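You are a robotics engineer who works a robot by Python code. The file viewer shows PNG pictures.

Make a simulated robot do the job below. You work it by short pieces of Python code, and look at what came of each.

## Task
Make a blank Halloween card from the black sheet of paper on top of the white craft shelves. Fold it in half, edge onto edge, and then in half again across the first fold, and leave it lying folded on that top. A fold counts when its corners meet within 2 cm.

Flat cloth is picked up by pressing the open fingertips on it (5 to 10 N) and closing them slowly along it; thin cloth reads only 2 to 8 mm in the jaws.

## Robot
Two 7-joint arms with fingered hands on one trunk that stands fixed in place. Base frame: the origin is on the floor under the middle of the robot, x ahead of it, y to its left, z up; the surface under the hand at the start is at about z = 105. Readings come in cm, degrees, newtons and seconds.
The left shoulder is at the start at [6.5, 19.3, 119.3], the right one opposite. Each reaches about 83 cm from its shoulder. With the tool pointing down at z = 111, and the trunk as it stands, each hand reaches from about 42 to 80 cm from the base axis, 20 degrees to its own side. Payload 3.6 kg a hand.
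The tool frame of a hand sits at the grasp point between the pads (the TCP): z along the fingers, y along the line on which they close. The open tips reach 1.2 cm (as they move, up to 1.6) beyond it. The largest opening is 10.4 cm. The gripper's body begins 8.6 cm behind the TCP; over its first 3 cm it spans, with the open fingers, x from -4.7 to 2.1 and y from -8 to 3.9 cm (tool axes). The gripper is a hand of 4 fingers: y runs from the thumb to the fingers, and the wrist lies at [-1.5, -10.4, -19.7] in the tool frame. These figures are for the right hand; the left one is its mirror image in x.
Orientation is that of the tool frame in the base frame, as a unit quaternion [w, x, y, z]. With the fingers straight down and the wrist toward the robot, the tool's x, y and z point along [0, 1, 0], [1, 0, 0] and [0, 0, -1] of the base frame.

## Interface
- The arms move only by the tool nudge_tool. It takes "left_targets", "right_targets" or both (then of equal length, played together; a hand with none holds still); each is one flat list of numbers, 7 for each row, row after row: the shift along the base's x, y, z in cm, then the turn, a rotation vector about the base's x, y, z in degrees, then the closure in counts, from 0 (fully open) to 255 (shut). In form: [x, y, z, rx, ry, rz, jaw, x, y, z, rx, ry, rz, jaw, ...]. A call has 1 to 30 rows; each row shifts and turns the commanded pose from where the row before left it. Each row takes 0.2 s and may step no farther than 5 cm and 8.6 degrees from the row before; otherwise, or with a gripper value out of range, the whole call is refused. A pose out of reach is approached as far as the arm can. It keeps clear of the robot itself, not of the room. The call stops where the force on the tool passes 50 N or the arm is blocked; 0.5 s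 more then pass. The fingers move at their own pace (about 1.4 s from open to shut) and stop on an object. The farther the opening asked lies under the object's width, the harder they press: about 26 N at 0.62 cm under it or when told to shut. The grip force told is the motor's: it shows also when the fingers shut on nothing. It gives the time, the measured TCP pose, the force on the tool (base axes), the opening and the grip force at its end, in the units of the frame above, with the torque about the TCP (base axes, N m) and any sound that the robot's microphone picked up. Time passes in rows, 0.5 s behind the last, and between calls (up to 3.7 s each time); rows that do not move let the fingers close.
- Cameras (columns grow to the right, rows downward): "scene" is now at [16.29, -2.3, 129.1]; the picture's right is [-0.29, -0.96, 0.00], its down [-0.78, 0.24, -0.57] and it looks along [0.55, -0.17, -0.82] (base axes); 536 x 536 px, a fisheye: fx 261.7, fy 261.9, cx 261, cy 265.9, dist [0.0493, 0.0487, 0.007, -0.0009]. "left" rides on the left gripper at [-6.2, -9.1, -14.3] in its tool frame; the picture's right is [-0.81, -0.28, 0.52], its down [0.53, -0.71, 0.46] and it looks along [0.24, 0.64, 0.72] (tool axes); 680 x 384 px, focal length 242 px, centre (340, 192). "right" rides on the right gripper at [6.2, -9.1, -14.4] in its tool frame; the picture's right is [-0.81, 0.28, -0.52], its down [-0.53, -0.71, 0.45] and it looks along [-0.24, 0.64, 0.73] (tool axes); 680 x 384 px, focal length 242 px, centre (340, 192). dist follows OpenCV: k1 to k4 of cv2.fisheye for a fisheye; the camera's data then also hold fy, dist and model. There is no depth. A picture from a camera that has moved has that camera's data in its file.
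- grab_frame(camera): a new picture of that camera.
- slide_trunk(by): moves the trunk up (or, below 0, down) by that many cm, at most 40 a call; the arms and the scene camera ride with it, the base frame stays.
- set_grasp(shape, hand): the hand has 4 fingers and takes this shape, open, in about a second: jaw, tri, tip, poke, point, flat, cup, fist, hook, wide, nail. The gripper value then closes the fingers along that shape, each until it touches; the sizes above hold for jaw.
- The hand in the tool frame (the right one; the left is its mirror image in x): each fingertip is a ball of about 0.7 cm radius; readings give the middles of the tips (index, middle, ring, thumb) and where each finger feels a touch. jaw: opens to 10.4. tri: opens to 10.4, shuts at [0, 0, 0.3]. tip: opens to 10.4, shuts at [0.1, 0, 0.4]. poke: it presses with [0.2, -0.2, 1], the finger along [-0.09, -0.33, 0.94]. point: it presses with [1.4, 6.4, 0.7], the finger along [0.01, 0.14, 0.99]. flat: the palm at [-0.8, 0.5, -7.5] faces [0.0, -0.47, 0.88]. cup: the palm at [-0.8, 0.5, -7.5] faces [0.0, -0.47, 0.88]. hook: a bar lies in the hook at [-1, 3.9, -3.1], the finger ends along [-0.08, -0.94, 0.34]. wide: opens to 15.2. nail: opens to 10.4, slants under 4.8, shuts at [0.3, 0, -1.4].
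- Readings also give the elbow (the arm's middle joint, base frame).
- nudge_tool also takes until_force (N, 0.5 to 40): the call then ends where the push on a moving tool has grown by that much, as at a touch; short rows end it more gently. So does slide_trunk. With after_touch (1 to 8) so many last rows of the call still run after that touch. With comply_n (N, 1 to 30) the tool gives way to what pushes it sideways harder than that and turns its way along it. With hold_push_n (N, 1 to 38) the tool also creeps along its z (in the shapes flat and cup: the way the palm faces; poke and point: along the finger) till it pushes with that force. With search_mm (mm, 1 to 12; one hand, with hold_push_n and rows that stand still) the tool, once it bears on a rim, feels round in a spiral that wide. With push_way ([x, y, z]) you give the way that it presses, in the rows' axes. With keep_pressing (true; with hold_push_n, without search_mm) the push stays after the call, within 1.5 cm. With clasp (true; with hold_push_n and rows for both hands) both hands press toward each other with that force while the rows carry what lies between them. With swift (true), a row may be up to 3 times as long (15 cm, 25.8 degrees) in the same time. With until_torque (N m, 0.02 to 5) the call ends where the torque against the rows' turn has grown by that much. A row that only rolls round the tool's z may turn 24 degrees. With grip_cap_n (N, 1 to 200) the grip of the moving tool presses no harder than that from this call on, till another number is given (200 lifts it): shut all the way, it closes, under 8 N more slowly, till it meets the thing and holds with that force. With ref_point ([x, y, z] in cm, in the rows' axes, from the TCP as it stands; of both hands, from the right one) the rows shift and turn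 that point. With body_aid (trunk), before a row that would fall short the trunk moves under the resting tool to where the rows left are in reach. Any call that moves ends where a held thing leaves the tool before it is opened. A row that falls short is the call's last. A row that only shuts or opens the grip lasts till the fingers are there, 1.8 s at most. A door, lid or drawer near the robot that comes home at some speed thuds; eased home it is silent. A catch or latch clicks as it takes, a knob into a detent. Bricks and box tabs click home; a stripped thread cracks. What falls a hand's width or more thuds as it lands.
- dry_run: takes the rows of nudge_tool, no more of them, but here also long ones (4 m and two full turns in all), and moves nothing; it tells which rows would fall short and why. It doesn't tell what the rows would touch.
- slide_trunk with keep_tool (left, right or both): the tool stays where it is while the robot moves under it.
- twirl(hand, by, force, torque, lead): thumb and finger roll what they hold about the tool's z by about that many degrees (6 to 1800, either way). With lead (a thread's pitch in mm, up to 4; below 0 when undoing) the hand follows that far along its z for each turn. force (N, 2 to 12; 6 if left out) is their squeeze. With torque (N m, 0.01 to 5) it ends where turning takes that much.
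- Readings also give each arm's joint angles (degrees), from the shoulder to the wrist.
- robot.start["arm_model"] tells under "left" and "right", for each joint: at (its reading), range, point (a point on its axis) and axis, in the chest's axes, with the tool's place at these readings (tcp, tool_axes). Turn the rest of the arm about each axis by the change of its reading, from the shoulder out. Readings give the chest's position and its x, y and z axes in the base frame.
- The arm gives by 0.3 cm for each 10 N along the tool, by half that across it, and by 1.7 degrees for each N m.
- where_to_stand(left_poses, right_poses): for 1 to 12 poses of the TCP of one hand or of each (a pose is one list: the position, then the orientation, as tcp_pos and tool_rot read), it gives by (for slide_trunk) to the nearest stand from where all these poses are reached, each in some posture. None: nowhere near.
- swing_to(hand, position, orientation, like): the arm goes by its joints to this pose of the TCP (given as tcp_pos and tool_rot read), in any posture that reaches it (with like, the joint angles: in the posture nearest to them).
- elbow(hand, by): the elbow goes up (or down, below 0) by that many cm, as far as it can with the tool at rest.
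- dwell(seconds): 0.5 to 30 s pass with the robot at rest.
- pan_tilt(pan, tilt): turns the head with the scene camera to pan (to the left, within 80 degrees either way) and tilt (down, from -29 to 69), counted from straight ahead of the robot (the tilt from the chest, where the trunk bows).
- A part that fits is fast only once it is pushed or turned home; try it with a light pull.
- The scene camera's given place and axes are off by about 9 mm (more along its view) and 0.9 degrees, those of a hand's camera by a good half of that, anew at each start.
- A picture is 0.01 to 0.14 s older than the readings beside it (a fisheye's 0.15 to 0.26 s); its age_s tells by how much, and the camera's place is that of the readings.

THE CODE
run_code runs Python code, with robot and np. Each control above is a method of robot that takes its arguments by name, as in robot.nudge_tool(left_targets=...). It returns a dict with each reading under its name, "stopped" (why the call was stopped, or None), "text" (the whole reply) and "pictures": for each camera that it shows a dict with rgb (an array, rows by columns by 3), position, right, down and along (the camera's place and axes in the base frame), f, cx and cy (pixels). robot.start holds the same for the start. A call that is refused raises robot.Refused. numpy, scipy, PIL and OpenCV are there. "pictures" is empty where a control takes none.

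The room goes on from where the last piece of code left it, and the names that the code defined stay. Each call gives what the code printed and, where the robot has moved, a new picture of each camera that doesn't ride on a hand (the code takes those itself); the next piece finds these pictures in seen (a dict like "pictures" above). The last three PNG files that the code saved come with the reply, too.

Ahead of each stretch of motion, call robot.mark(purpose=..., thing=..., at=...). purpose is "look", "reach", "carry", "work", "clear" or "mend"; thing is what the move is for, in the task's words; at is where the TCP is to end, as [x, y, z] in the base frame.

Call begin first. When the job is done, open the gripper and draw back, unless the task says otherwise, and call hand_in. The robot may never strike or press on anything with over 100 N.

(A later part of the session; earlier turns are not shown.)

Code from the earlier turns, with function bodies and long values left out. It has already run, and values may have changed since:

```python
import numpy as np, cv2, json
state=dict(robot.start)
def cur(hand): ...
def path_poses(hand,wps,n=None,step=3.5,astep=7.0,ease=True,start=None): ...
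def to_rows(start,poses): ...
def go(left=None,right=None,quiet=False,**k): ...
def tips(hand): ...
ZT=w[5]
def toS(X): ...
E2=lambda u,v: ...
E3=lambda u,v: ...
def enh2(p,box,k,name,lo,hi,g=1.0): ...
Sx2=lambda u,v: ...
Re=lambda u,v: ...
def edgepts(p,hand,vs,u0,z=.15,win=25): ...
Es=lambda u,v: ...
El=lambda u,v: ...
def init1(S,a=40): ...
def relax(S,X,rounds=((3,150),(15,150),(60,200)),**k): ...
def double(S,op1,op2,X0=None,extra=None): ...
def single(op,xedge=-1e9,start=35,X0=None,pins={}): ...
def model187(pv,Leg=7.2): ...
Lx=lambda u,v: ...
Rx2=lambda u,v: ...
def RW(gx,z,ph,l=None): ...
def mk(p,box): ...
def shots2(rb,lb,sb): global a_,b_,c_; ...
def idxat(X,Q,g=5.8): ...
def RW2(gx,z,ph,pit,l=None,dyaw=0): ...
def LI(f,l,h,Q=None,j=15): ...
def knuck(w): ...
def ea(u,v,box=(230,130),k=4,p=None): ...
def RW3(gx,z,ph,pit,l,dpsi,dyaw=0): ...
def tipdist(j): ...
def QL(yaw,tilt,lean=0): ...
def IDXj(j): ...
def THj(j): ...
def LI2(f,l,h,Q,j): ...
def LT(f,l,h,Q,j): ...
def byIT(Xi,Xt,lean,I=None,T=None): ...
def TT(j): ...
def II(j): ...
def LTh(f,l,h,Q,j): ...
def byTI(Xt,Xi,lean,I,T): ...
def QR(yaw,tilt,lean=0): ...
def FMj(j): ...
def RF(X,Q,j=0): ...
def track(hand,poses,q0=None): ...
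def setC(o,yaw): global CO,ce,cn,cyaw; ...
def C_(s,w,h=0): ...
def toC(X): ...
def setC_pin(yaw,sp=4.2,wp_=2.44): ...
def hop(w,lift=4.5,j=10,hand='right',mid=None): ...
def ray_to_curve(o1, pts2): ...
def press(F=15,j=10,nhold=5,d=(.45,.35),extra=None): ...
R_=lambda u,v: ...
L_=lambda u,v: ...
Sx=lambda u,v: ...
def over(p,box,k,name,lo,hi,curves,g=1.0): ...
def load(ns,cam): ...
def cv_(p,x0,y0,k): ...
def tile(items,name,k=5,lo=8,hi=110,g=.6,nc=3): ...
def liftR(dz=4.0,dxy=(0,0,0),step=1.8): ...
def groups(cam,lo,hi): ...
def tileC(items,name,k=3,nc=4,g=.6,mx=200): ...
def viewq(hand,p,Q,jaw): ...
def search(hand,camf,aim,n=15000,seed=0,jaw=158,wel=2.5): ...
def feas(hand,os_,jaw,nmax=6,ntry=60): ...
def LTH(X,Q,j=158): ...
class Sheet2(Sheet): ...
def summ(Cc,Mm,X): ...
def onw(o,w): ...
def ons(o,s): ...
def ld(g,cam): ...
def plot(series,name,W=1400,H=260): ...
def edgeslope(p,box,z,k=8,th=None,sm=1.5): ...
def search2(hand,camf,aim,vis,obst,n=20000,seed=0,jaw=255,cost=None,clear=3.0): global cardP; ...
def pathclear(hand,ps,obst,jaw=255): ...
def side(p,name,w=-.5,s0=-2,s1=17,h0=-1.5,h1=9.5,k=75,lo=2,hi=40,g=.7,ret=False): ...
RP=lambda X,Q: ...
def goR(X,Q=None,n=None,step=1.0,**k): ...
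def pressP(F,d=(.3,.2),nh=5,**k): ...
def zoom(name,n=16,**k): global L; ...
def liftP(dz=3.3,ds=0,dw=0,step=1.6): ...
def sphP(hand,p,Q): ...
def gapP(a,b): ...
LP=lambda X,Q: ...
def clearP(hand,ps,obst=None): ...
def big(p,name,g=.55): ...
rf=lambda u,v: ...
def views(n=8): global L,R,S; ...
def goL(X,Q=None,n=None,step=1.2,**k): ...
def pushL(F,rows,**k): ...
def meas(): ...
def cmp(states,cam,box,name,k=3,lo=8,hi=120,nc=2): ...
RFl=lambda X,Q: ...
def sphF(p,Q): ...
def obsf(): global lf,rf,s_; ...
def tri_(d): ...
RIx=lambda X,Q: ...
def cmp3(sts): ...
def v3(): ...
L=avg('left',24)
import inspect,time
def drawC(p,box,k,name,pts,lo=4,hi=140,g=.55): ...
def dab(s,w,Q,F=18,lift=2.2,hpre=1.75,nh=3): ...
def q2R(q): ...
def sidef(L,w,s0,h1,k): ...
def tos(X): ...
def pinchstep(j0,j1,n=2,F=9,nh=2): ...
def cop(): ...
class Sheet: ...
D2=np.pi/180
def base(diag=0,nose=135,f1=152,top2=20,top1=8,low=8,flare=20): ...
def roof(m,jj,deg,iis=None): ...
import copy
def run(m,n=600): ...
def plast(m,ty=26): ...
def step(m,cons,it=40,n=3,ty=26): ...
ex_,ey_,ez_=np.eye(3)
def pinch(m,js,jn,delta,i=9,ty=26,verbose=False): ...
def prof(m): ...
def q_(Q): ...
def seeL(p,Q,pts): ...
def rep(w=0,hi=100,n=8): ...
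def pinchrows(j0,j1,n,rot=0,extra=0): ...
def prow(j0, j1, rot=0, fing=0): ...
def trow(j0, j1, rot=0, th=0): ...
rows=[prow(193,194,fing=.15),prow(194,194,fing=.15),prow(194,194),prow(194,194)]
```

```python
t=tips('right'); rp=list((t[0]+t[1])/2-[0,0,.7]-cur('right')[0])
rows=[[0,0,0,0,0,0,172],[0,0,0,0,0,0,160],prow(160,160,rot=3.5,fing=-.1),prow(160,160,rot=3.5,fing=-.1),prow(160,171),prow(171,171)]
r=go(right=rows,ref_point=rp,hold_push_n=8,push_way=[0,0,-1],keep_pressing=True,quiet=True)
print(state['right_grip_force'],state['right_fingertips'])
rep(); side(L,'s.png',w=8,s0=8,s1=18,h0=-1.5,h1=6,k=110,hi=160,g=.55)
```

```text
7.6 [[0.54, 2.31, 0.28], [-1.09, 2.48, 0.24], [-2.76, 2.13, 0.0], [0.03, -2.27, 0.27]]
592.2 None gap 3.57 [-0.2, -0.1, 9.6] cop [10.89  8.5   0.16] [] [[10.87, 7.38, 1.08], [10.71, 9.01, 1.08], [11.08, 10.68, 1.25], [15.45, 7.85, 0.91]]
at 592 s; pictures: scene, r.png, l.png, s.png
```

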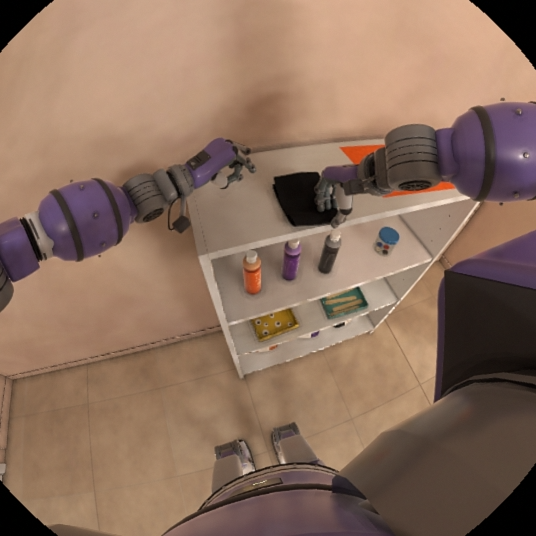

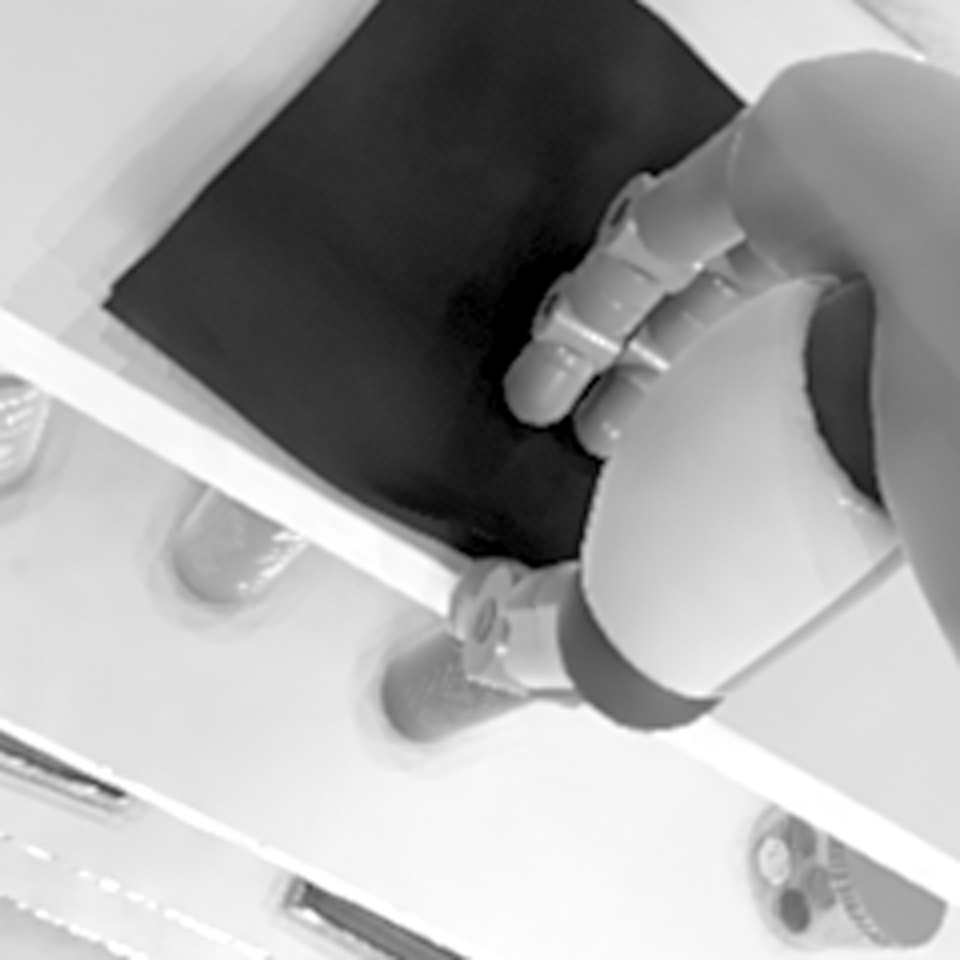

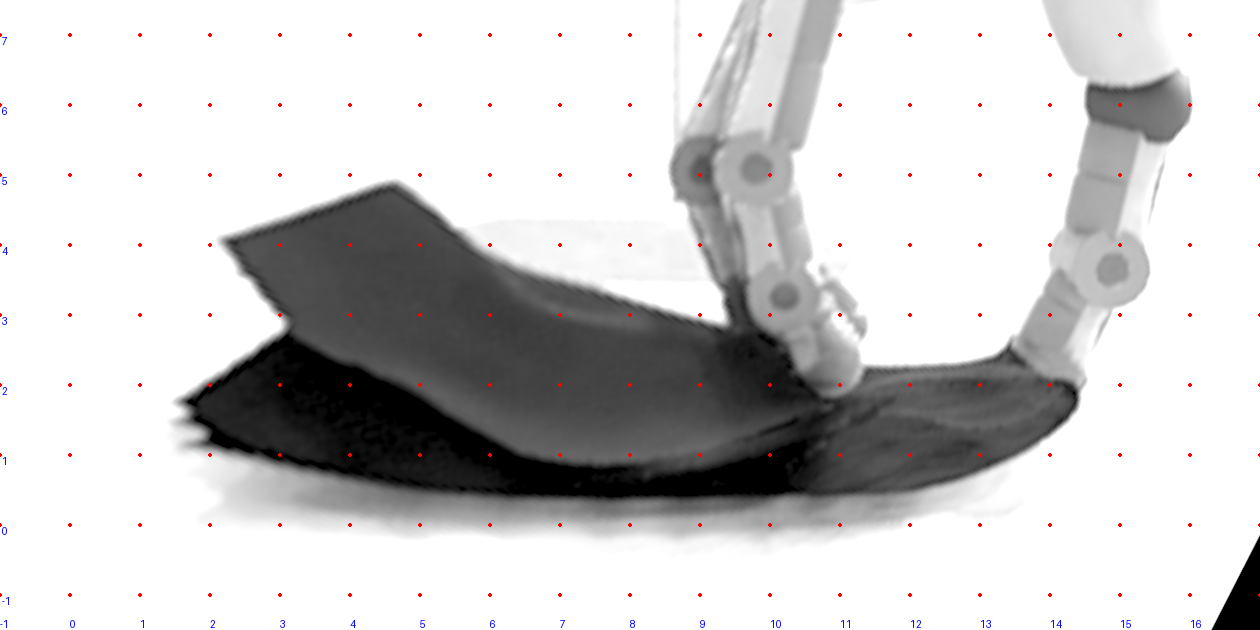

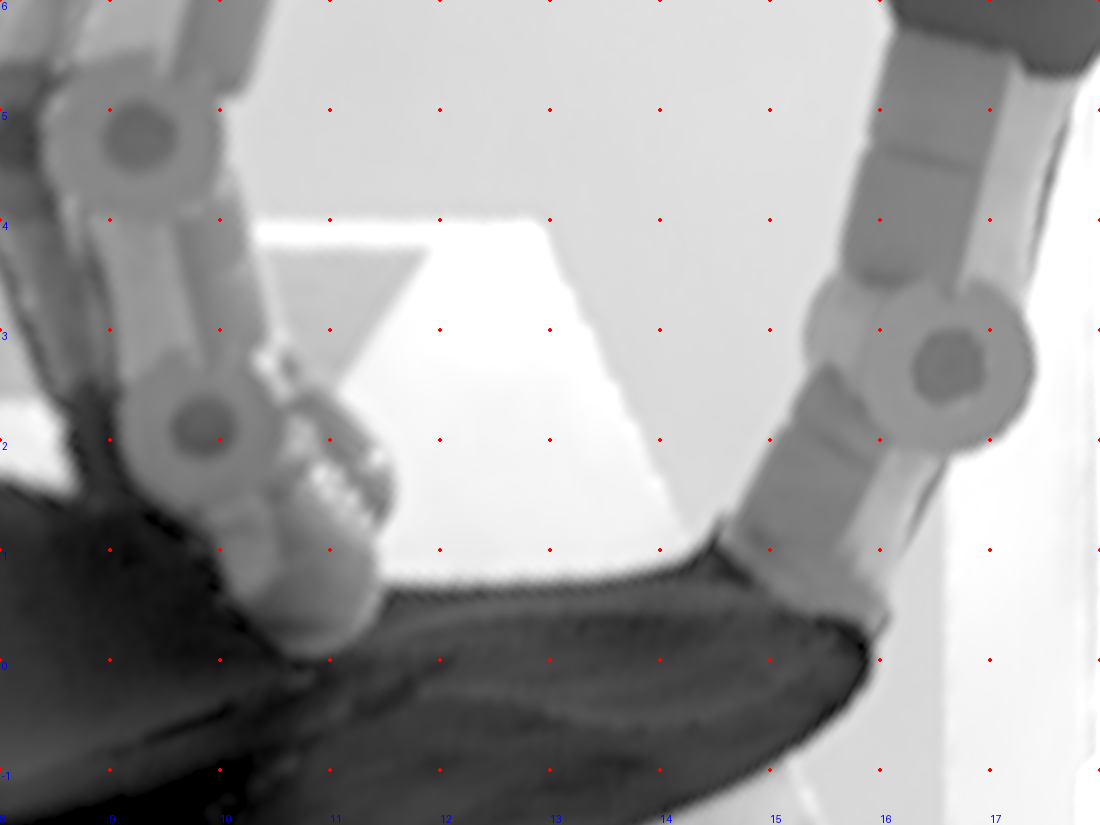

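```python
def real(diag=0,k6=30,fl=24,top2=24):
    m=base(diag=diag,top2=top2,top1=5,low=6,flare=fl); m.seti(9,0,range(4,6)); m.seti(11,-k6,range(5),lay=(0,)); m.seti(1,15); return m
def euler(m,i,js,delta,ty=26,z=.25,jn=3,verbose=True):
    P0=m.P.copy(); vs=[m.id(i,j) for j in js]; vn=m.id(7,jn); h0=[m.X[v,2] for v in vs]
    for f in (.5,1):
        step(m,[(v,-ez_,-(h+(z-h)*f),100,True) for v,h in zip(vs,h0)]+[(vn,ex_,m.X[vn,0],1,False),(vn,ey_,m.X[vn,1],1,False),(vs[0],ey_,m.X[vs[0],1],1,False)],ty=ty)
    x0=[m.X[v].copy() for v in vs]; xn=m.X[vn].copy(); m.P=P0[P0[:,2]!=1]
    for k in range(8,i):
        for j in range(13): m.X[m.id(k,j),2]+=.8*np.sin(np.pi*(k-7)/(i-7))
    floor=[(m.id(k,j),-ez_,-.1,100,True) for k in range(9,15) for j in range(13)]
    for d in np.linspace(0,delta,int(delta/.4)+2)[1:]:
        c=[(vn,ex_,xn[0],100,False),(vn,ey_,xn[1],20,False)]+floor
        for v,x in zip(vs,x0): c+=[(v,ez_,z,100,False),(v,ex_,x[0]-d,30,False)]
        c+=[(vs[0],ey_,x0[0][1],20,False),(m.id(0,3),ey_,m.X[m.id(0,3),1],1,False)]
        step(m,c,ty=ty,it=30)
    if verbose: print('   loaded',[np.round(m.X[m.id(k,js[0])][[0,2]],1).tolist() for k in range(7,15)],'F',round(sum(30*(m.X[v,0]-(x[0]-delta)) for v,x in zip(vs,x0))*.29,1))
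    for d in np.linspace(delta,0,6)[1:-1]:
        c=[(vn,ex_,xn[0],100,False),(vn,ey_,xn[1],20,False)]+floor+[(v,-ex_,-(x[0]-d),30,True) for v,x in zip(vs,x0)]; m.cons=c; m.solve(30)
    m.cons=floor; m.solve(100); m.P=P0; m.cons=[]; m.solve(500)
def prof(m): return ' '.join('%d:%s'%(i,np.round(m.t0[m.line_i(i,range(6))]/D2).astype(int).tolist()) for i in range(7,14))
t=time.time()
m0=real(); print(run(m0,900)); print(prof(m0))
for i,js,d in ((14,[3,4],4),(14,[3,4],6),(13,[3,4],4),(10,[4,5],1.5),(10,[4,5],2.5),(11,[4,5],3)):
    m=copy.deepcopy(m0); euler(m,i,js,d); print(i,js,d,m.report(),'ds',np.round(m.X[m.id(14,0),:2]-m.X[0,:2],1)); print('     ',prof(m))
print(time.time()-t)
```

```text
h c1..4 [0.4 1.7 1.9 4.4] ridge [0.5 2.5] nose [0.9 0.7 0.6] max 4.4 | d14 4.01 d12 1.26 d34 2.48 dr 1.99
7:[135, 135, 135, 135, 135, 135] 8:[5, 5, 5, 5, 5, 5] 9:[24, 24, 24, 24, 0, 0] 10:[0, 0, 0, 0, 0, 0] 11:[-30, -30, -30, -30, -30, 0] 12:[0, 0, 0, 0, 0, 0] 13:[-24, -24, -24, -24, -24, -24]
   loaded [[-13.9, 0.2], [-15.5, 1.4], [-14.1, 0.0], [-12.1, 0.1], [-10.1, 0.0], [-8.1, 0.1], [-6.1, 0.0], [-4.1, 0.2]] F 1.3
14 [3, 4] 4 h c1..4 [ 0.  -0.   0.1 -0. ] ridge [0.4 0.4] nose [1.9 2.  2. ] max 2.0 | d14 2.11 d12 0.03 d34 0.09 dr 2.98 ds [-0.5 -2. ]
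      7:[135, 135, 135, 135, 135, 135] 8:[158, 159, 159, 162, 160, 154] 9:[-42, -42, -42, -42, -42, -44] 10:[0, 0, 0, 0, 0, 0] 11:[-28, -29, -29, -29, -30, 0] 12:[0, 0, 0, 0, 0, 0] 13:[-24, -24, -24, -24, -24, -24]
   loaded [[-13.9, 1.2], [-15.7, 2.1], [-16.0, 0.1], [-14.0, 0.1], [-12.1, 0.0], [-10.1, 0.1], [-8.1, 0.0], [-6.1, 0.2]] F 1.5
14 [3, 4] 6 h c1..4 [2.6 3.3 7.1 7.7] ridge [ 7.5 12.6] nose [3.4 5.3 7.2] max 12.6 | d14 6.70 d12 0.94 d34 1.30 dr 6.20 ds [ 3.6 -2.3]
      7:[135, 135, 135, 135, 135, 135] 8:[232, 230, 228, 225, 221, 217] 9:[-77, -76, -75, -72, -71, -71] 10:[0, 0, 0, 0, 0, 0] 11:[-28, -28, -29, -29, -29, 0] 12:[0, 0, 0, 0, 0, 0] 13:[-24, -24, -24, -24, -24, -24]
   loaded [[-13.9, 0.1], [-15.5, 1.3], [-14.0, 0.0], [-12.0, 0.1], [-10.0, 0.0], [-8.0, 0.1], [-6.0, 0.2], [-4.0, 0.1]] F 1.2
13 [3, 4] 4 h c1..4 [0.3 0.3 0.5 2. ] ridge [0.3 0.4] nose [4.4 3.7 3. ] max 5.8 | d14 2.64 d12 0.04 d34 1.47 dr 2.50 ds [-1.2  1.7]
      7:[135, 135, 135, 135, 135, 135] 8:[155, 156, 156, 158, 155, 150] 9:[-42, -42, -42, -42, -42, -44] 10:[0, 0, 0, 0, 0, 0] 11:[-28, -29, -29, -29, -30, 0] 12:[0, 0, 0, 0, 0, 0] 13:[-24, -24, -24, -22, -24, -24]
   loaded [[-14.1, 0.1], [-12.7, 1.5], [-11.3, 0.1], [-9.3, 0.2], [-7.3, 0.0], [-5.3, 0.1], [-3.3, 0.0], [-1.3, 0.1]] F 1.7
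10 [4, 5] 1.5 h c1..4 [0.4 0.6 0.8 2.2] ridge [0.5 1.4] nose [0.3 0.4 0.4] max 2.2 | d14 1.97 d12 0.13 d34 1.42 dr 1.14 ds [-0.8 -0.1]
      7:[135, 135, 135, 135, 135, 135] 8:[58, 60, 63, 64, 66, 66] 9:[-13, -14, -16, -18, -21, -22] 10:[0, 0, 0, 0, 0, 0] 11:[-28, -29, -29, -30, -29, 0] 12:[0, 0, 0, 0, 0, 0] 13:[-24, -24, -24, -24, -24, -24]
   loaded [[-14.0, 0.0], [-13.2, 1.9], [-12.3, 0.1], [-10.3, 0.2], [-8.3, 0.0], [-6.3, 0.1], [-4.3, 0.0], [-2.3, 0.1]] F 1.3
10 [4, 5] 2.5 h c1..4 [0.4 0.6 0.8 2. ] ridge [0.5 1.4] nose [0.1 0.2 0.4] max 2.1 | d14 2.22 d12 0.11 d34 1.27 dr 1.75 ds [-1.5 -0.3]
      7:[135, 135, 135, 135, 135, 135] 8:[96, 98, 100, 102, 103, 104] 9:[-30, -32, -33, -35, -38, -39] 10:[0, 0, 0, 0, 0, 0] 11:[-28, -29, -29, -30, -29, 0] 12:[0, 0, 0, 0, 0, 0] 13:[-24, -24, -24, -24, -24, -24]
   loaded [[-13.9, 0.0], [-13.6, 2.0], [-12.9, 0.1], [-10.9, 0.1], [-8.9, 0.2], [-6.9, 0.1], [-4.9, 0.0], [-2.9, 0.1]] F 1.1
11 [4, 5] 3 h c1..4 [-0.   0.   0.5  1.8] ridge [0.2 1. ] nose [4.4 4.3 4.2] max 5.6 | d14 2.32 d12 0.03 d34 1.31 dr 1.88 ds [-1.4  0.3]
      7:[135, 135, 135, 135, 135, 135] 8:[124, 124, 124, 124, 124, 123] 9:[-40, -41, -41, -41, -42, -44] 10:[0, 0, 0, 0, 0, 0] 11:[-28, -29, -28, -24, -21, 0] 12:[0, 0, 0, 0, 0, 0] 13:[-24, -24, -24, -24, -24, -24]
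70.78707504272461
at 592 s; pictures: none, as the robot has not moved
```

```python
def euler(m,i,js,delta,ty=26,z=.25,jn=3,verbose=True):
    P0=m.P.copy(); vs=[m.id(i,j) for j in js]; vn=m.id(7,jn); h0=[m.X[v,2] for v in vs]
    for f in (.5,1):
        step(m,[(v,-ez_,-(h+(z-h)*f),100,True) for v,h in zip(vs,h0)]+[(vn,ex_,m.X[vn,0],1,False),(vn,ey_,m.X[vn,1],1,False),(vs[0],ey_,m.X[vs[0],1],1,False)],ty=ty)
    x0=[m.X[v].copy() for v in vs]; xn=m.X[vn].copy(); m.P=P0[P0[:,2]!=1]
    for k in range(8,i):
        for j in range(13): m.X[m.id(k,j),2]+=.8*np.sin(np.pi*(k-7)/(i-7))
    floor=[(m.id(k,j),ez_,.1,100,True) for k in range(9,15) for j in range(13)]
    low=[(m.id(max(0,14-i-1),j),-ez_,-.1,100,True) for j in js]
    for d in np.linspace(0,delta,int(delta/.4)+2)[1:]:
        c=[(vn,ex_,xn[0],100,False),(vn,ey_,xn[1],20,False)]+floor+low
        for v,x in zip(vs,x0): c+=[(v,ez_,z,100,False),(v,ex_,x[0]-d,30,False)]
        c+=[(vs[0],ey_,x0[0][1],20,False),(m.id(0,3),ey_,m.X[m.id(0,3),1],1,False)]
        step(m,c,ty=ty,it=30)
    if verbose: print('   loaded',[np.round(m.X[m.id(k,js[0])][[0,2]],1).tolist() for k in range(7,15)],'F',round(sum(30*(m.X[v,0]-(x[0]-delta)) for v,x in zip(vs,x0))*.29,1))
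    for d in np.linspace(delta,0,6)[1:-1]:
        m.cons=[(vn,ex_,xn[0],100,False),(vn,ey_,xn[1],20,False)]+floor+[(v,-ex_,-(x[0]-d),30,True) for v,x in zip(vs,x0)]; m.solve(30)
    m.cons=floor; m.solve(100); m.P=P0; m.cons=[]; m.solve(500)
t=time.time()
for i,js,d in ((14,[3,4],4),(14,[3,4],6),(13,[3,4],4),(10,[4,5],1.5),(10,[4,5],2.5),(11,[4,5],3)):
    m=copy.deepcopy(m0); euler(m,i,js,d); print(i,js,d,m.report(),'ds',np.round(m.X[m.id(14,0),:2]-m.X[0,:2],1)); print('     ',prof(m))
print(time.time()-t)
```

```text
loaded [[-13.8, 9.2], [-11.9, 8.9], [-10.0, 8.2], [-8.8, 6.6], [-7.9, 4.8], [-6.7, 3.2], [-5.7, 1.5], [-4.2, 0.2]] F 0.3
14 [3, 4] 4 h c1..4 [0.4 1.8 2.1 4.6] ridge [0.5 2.7] nose [0.9 0.7 0.5] max 4.6 | d14 4.18 d12 1.31 d34 2.50 dr 2.21 ds [-0.7 -0.1]
      7:[135, 135, 135, 135, 135, 135] 8:[5, 5, 5, 5, 5, 5] 9:[24, 24, 24, 24, 4, 2] 10:[0, 0, 0, 0, 0, 0] 11:[-30, -30, -30, -30, -30, 0] 12:[0, 0, 0, 0, 0, 0] 13:[-24, -24, -24, -24, -24, -24]
   loaded [[-13.8, 11.6], [-12.3, 10.3], [-10.9, 8.8], [-10.2, 7.0], [-9.7, 5.1], [-8.5, 3.4], [-7.6, 1.6], [-6.2, 0.3]] F 0.0
14 [3, 4] 6 h c1..4 [0.4 1.8 2.1 4.6] ridge [0.5 2.7] nose [0.9 0.7 0.5] max 4.6 | d14 4.18 d12 1.31 d34 2.50 dr 2.20 ds [-0.7  0.1]
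      7:[135, 135, 135, 135, 135, 135] 8:[5, 5, 5, 5, 5, 5] 9:[24, 24, 24, 24, 4, 2] 10:[0, 0, 0, 0, 0, 0] 11:[-30, -30, -30, -30, -30, 0] 12:[0, 0, 0, 0, 0, 0] 13:[-24, -24, -24, -24, -24, -24]
   loaded [[-13.8, 8.9], [-12.0, 8.0], [-10.5, 6.7], [-9.6, 4.9], [-8.9, 3.1], [-7.5, 1.6], [-6.1, 0.3], [-4.1, 0.1]] F 0.2
13 [3, 4] 4 h c1..4 [0.1 1.5 1.7 4.1] ridge [0.1 1.9] nose [3.3 3.  2.8] max 4.3 | d14 3.99 d12 1.42 d34 2.37 dr 1.82 ds [0.1 0.2]
      7:[135, 135, 135, 135, 135, 135] 8:[5, 5, 5, 5, 5, 5] 9:[24, 24, 24, 24, 11, 10] 10:[0, 0, 0, 0, 0, 0] 11:[-30, -30, -30, -30, -30, 0] 12:[0, 0, 0, 0, 0, 0] 13:[-24, -24, -24, -24, -24, -24]
   loaded [[-14.1, 0.0], [-13.0, 1.7], [-11.0, 1.4], [-9.3, 0.3], [-7.3, 0.1], [-5.4, 0.4], [-3.4, 0.6], [-1.6, 1.6]] F 1.3
10 [4, 5] 1.5 h c1..4 [0.4 1.3 1.5 3.4] ridge [0.5 1.8] nose [0.6 0.5 0.4] max 3.4 | d14 3.06 d12 0.89 d34 1.90 dr 1.34 ds [-0.7 -0.2]
      7:[135, 135, 135, 135, 135, 135] 8:[6, 13, 21, 28, 36, 40] 9:[24, 24, 24, 24, 3, 0] 10:[0, 0, 0, 0, -1, 0] 11:[-30, -30, -30, -30, -30, 0] 12:[0, 0, 0, 0, 0, 0] 13:[-24, -24, -24, -24, -24, -24]
   loaded [[-14.1, 0.0], [-13.8, 2.0], [-11.9, 1.5], [-10.3, 0.3], [-8.3, 0.1], [-6.4, 0.4], [-4.4, 0.6], [-2.6, 1.6]] F 1.2
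10 [4, 5] 2.5 h c1..4 [0.4 0.5 0.7 2. ] ridge [0.6 1.3] nose [0.1 0.2 0.3] max 2.0 | d14 1.88 d12 0.05 d34 1.35 dr 1.25 ds [-1.  -0.1]
      7:[135, 135, 135, 135, 135, 135] 8:[40, 47, 54, 61, 69, 73] 9:[24, 24, 24, 24, 3, 0] 10:[0, 0, 0, 0, -2, 0] 11:[-30, -30, -30, -30, -30, 0] 12:[0, 0, 0, 0, 0, 0] 13:[-24, -24, -24, -24, -24, -24]
   loaded [[-14.0, 0.0], [-13.1, 1.8], [-11.7, 3.2], [-10.2, 1.8], [-8.9, 0.3], [-6.9, 0.2], [-4.9, 0.2], [-3.1, 1.0]] F 0.7
11 [4, 5] 3 h c1..4 [0.4 1.  1.  2.2] ridge [0.6 1.2] nose [0.3 0.3 0.3] max 2.8 | d14 2.17 d12 0.58 d34 1.18 dr 1.38 ds [-1.2 -0.2]
      7:[135, 135, 135, 135, 135, 135] 8:[5, 5, 5, 5, 5, 5] 9:[53, 55, 56, 58, 60, 61] 10:[0, 0, 0, 0, 0, 0] 11:[-30, -30, -30, -30, -30, -18] 12:[0, 0, 0, 0, 0, 0] 13:[-24, -24, -24, -24, -24, -24]
43.865432262420654
at 592 s; pictures: none, as the robot has not moved
```

```python
p,Qc=cur('right'); Fz=state['right_contact_force'][2]
# let the thumb off the fold, fingers staying where they are
rows=[prow(171,155),prow(155,140),prow(140,140)]
r=go(right=rows,hold_push_n=5,push_way=[0,0,-1],keep_pressing=True,quiet=True); print(r['stopped'])
p,Qc=cur('right'); Fz=state['right_contact_force'][2]
Qe=QR(2,4,2)
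robot.mark(purpose='reach',thing='spine of the folded black card',at=list(C_(12.3,6.5,5.0)))
st,ps=path_poses('right',[(p+[0,0,2.8],Qc,140),(C_(12.3,6.5,5.0),Qe,112)],step=1.2)
r=go(right=to_rows((p-[0,0,.03*Fz],Qc),ps),quiet=True); print(r['stopped'])
rep(); side(L,'s.png',w=6.5,s0=6,s1=18,h0=-1.5,h1=6,k=95,hi=160,g=.55)
```

```text
None
None
595.2 None gap 5.7 [-0.1, 0.7, -0.1] cop  [] [[8.73, 5.99, 4.5], [8.68, 7.67, 4.45], [8.77, 9.41, 4.81], [16.02, 6.64, 4.23]]
at 595 s; pictures: scene, r.png, l.png, s.png
```

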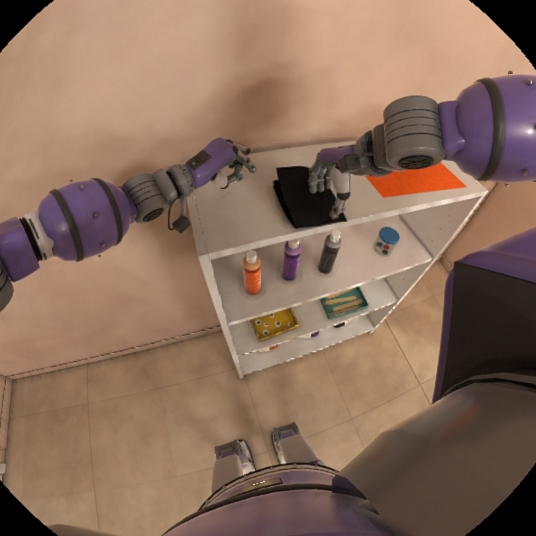

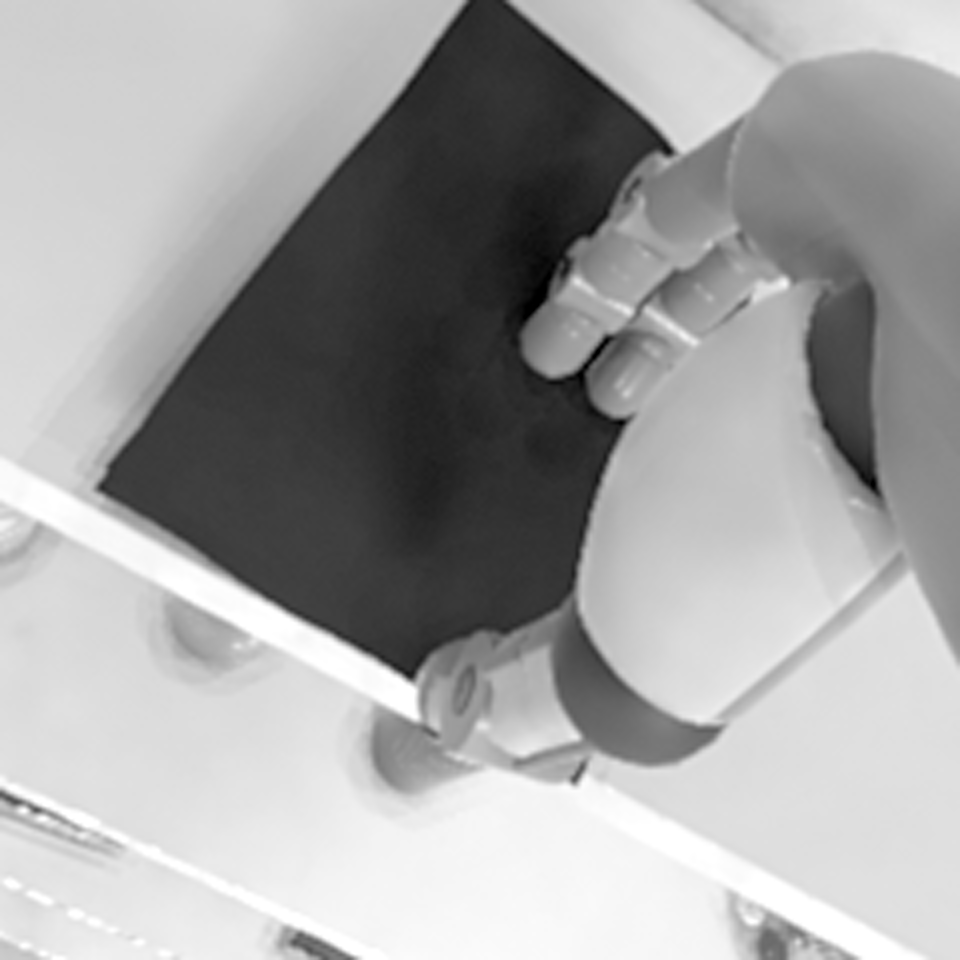

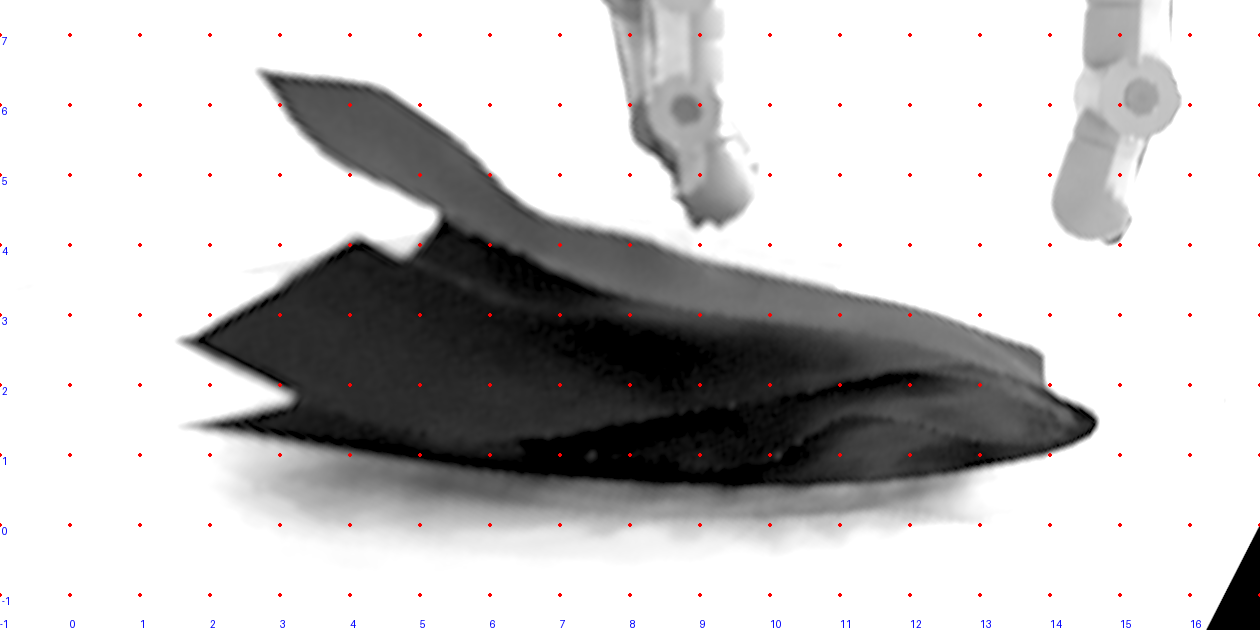

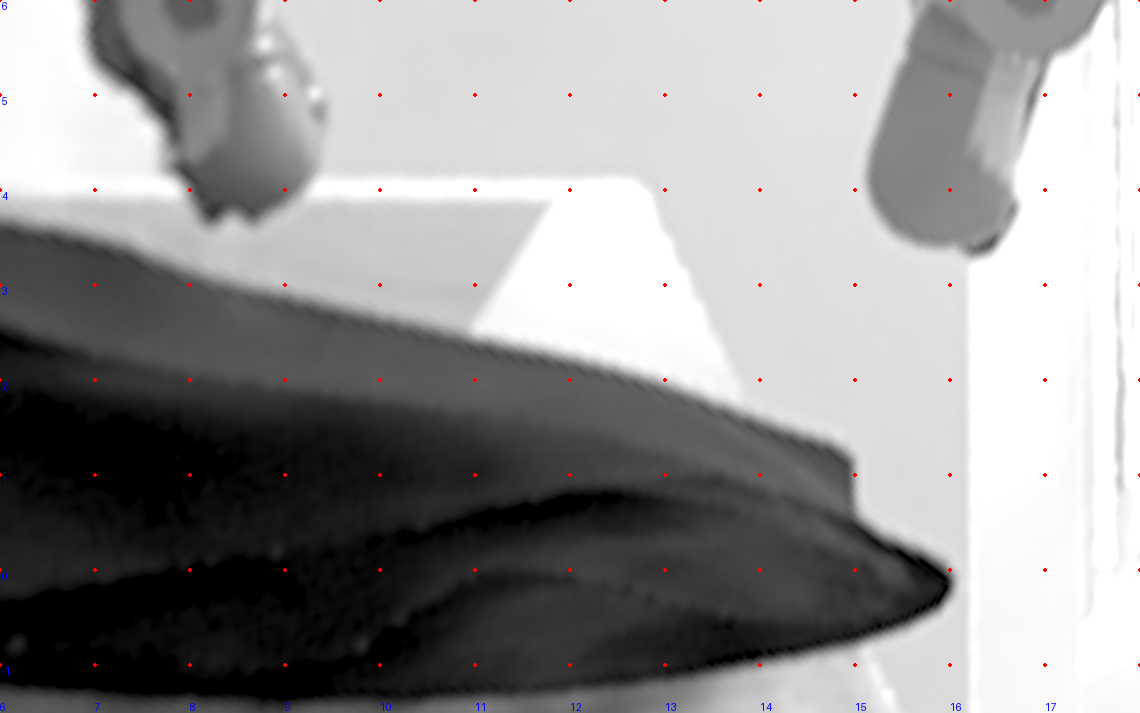

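```python
robot.mark(purpose='work',thing='spine of the folded black card',at=list(C_(12.5,6.5,1.3)))
p,Qc=cur('right')
tg=p-ce*.25
st,ps=path_poses('right',[(tg-[0,0,.8],Qc,101),(np.r_[tg[:2],ZT+1.95],Qc,101)],n=4)
r=go(right=to_rows(st,ps),quiet=True)
d=ce*.15
r=go(right=[[0,0,-.3,0,0,0,101],[0,0,-.2,0,0,0,101],[d[0],d[1],0,0,0,0,101],[d[0],d[1],0,0,0,0,101],[0,0,0,0,0,0,101]],hold_push_n=6,push_way=[0,0,-1],keep_pressing=True,quiet=True)
rep(); side(L,'s.png',w=6.5,s0=6,s1=18,h0=-1.5,h1=6,k=95,hi=160,g=.55)
```

```text
598.2 None gap 6.22 [-1.8, -0.7, 7.9] cop [8.69 8.05 0.16] [] [[8.37, 6.06, 1.12], [8.63, 7.69, 1.19], [8.45, 9.43, 1.4], [16.28, 6.63, 0.69]]
at 598 s; pictures: scene, r.png, l.png, s.png
```

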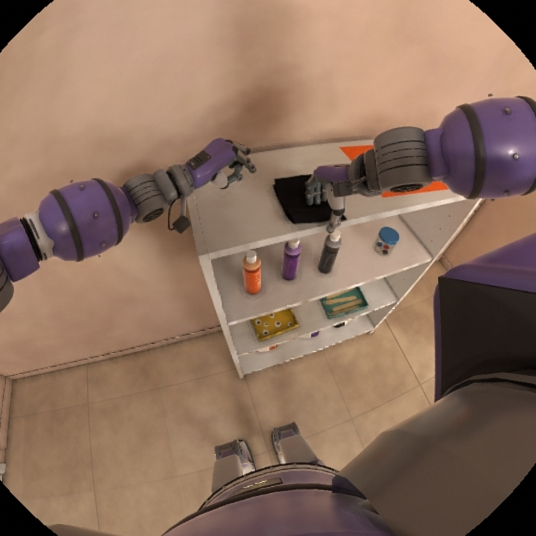

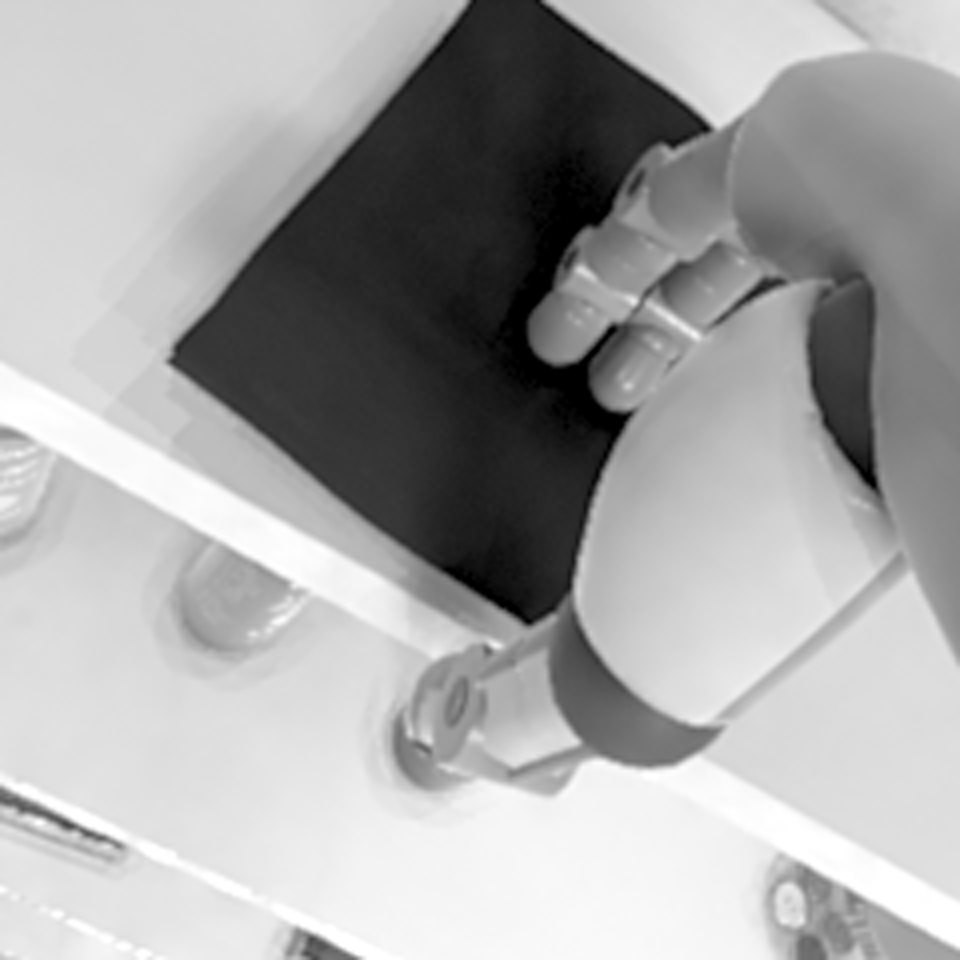

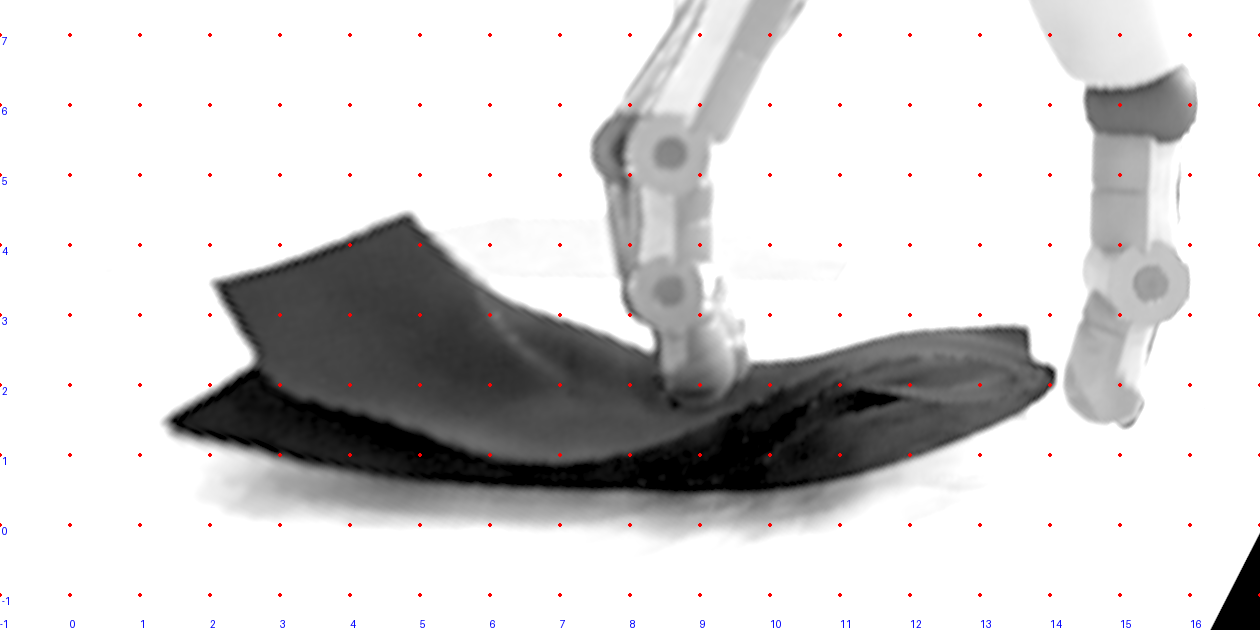

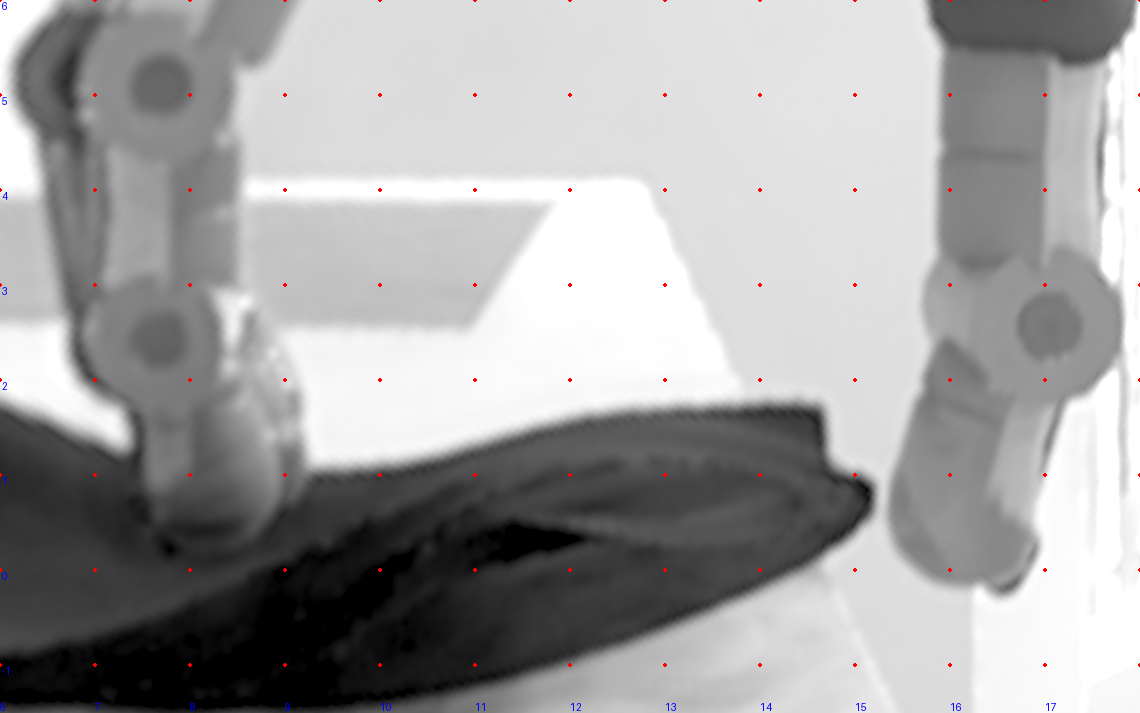

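```python
t=tips('right'); rp=list((t[0]+t[1])/2-[0,0,.7]-cur('right')[0])
rows=[prow(101,108,rot=3.3,fing=.1),prow(108,118,fing=.15),prow(118,128,rot=-1.5,fing=.5),prow(128,140,rot=-2.8,fing=.6),prow(140,140),prow(140,140)]
r=go(right=rows,ref_point=rp,hold_push_n=7,push_way=[0,0,-1],keep_pressing=True,quiet=True)
print(state['right_grip_force'],state['right_fingertips'])
rep(); side(L,'s.png',w=6.5,s0=6,s1=18,h0=-1.5,h1=6,k=95,hi=160,g=.55)
```

```text
2.5 [[0.59, 2.55, 0.35], [-1.13, 2.98, 0.39], [-2.85, 2.29, 0.02], [0.06, -2.36, 0.2]]
599.9 None gap 3.95 [1.4, 0.1, 7.1] cop [10.68  7.57  0.16] ['right_touch: [-, -, -, [-0.02, -2.21, 0.9]]'] [[10.1, 5.78, 1.14], [9.68, 7.5, 1.06], [10.41, 9.22, 1.3], [15.01, 6.26, 0.87]]
at 600 s; pictures: scene, r.png, l.png, s.png
```

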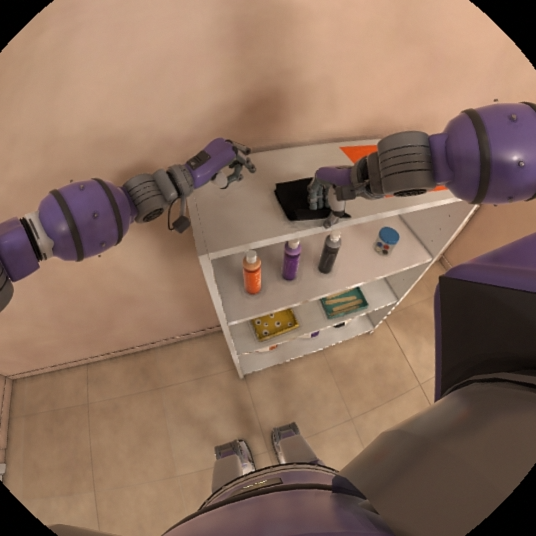

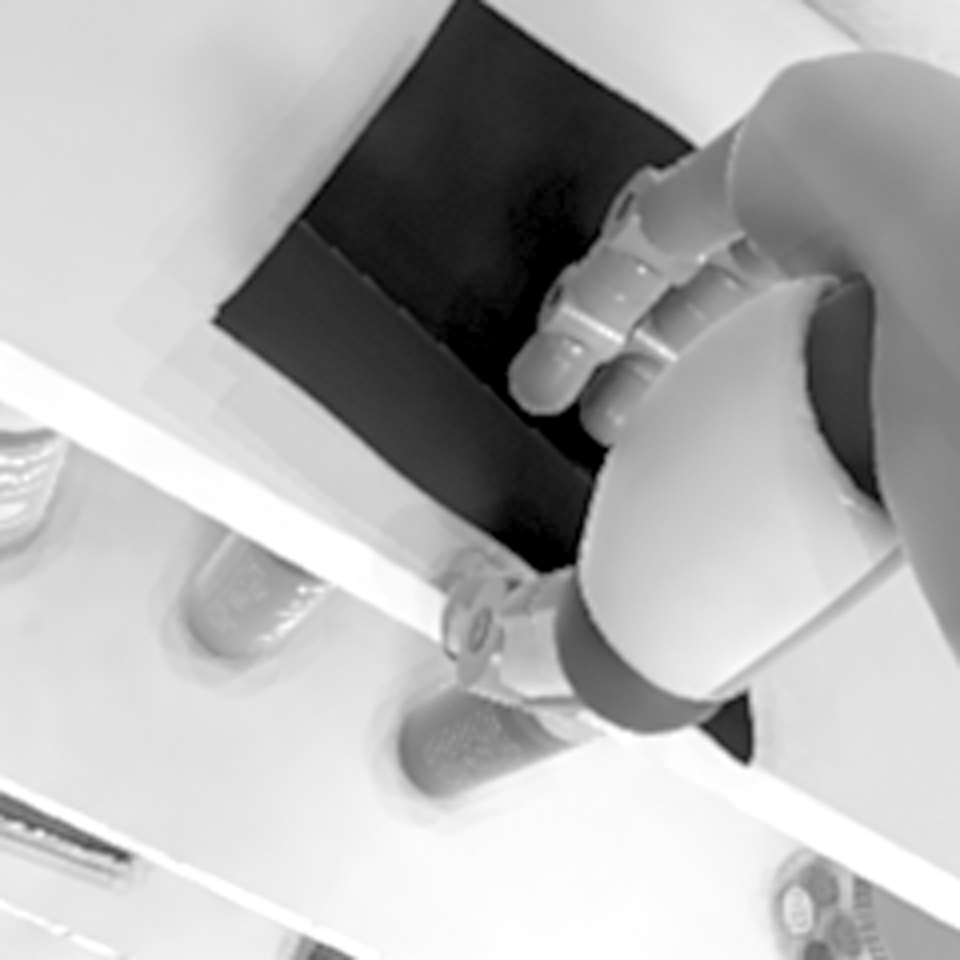

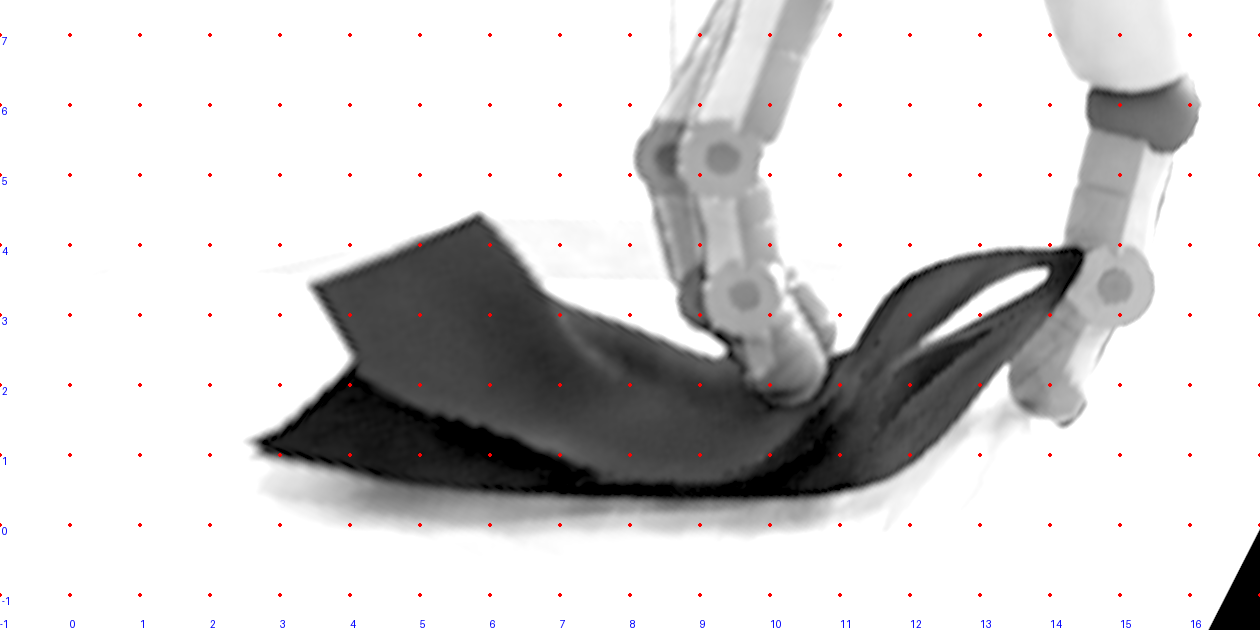

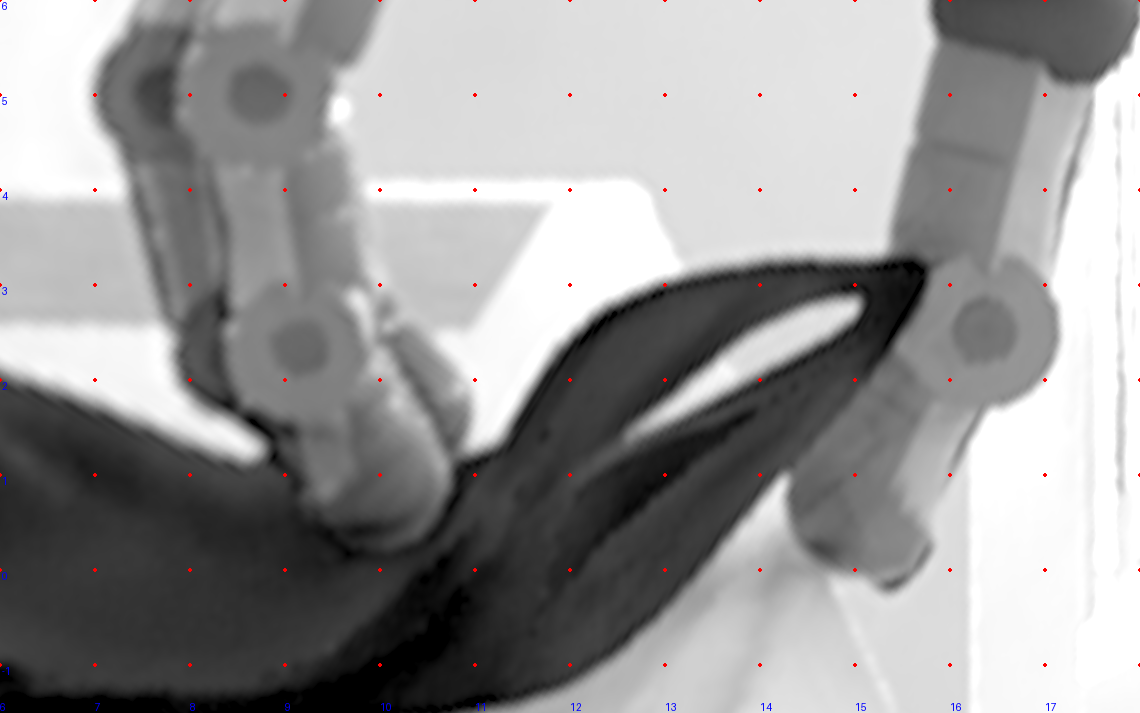

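```python
robot.mark(purpose='clear',thing='folded black card',at=list(C_(12.8,6.5,5.6)))
rows=[prow(140,124,fing=-.3),prow(124,108,fing=-.3),prow(108,95,fing=-.2),prow(95,95)]
r=go(right=rows,hold_push_n=4,push_way=[0,0,-1],keep_pressing=True,quiet=True); print(r['stopped'])
p,Qc=cur('right'); Fz=state['right_contact_force'][2]
st,ps=path_poses('right',[(p+[0,0,4.6],Qc,95)],step=1.2)
r=go(right=to_rows((p-[0,0,.03*Fz],Qc),ps),quiet=True); print(r['stopped'])
rep(); side(L,'s.png',w=6.5,s0=6,s1=18,h0=-1.5,h1=6,k=95,hi=160,g=.55)
```

```text
None
None
603.8 None gap 6.43 [0.2, 0.3, -0.9] cop  [] [[9.22, 5.96, 5.79], [9.06, 7.56, 5.68], [9.13, 9.38, 6.04], [17.02, 6.42, 5.28]]
at 604 s; pictures: scene, r.png, l.png, s.png
```

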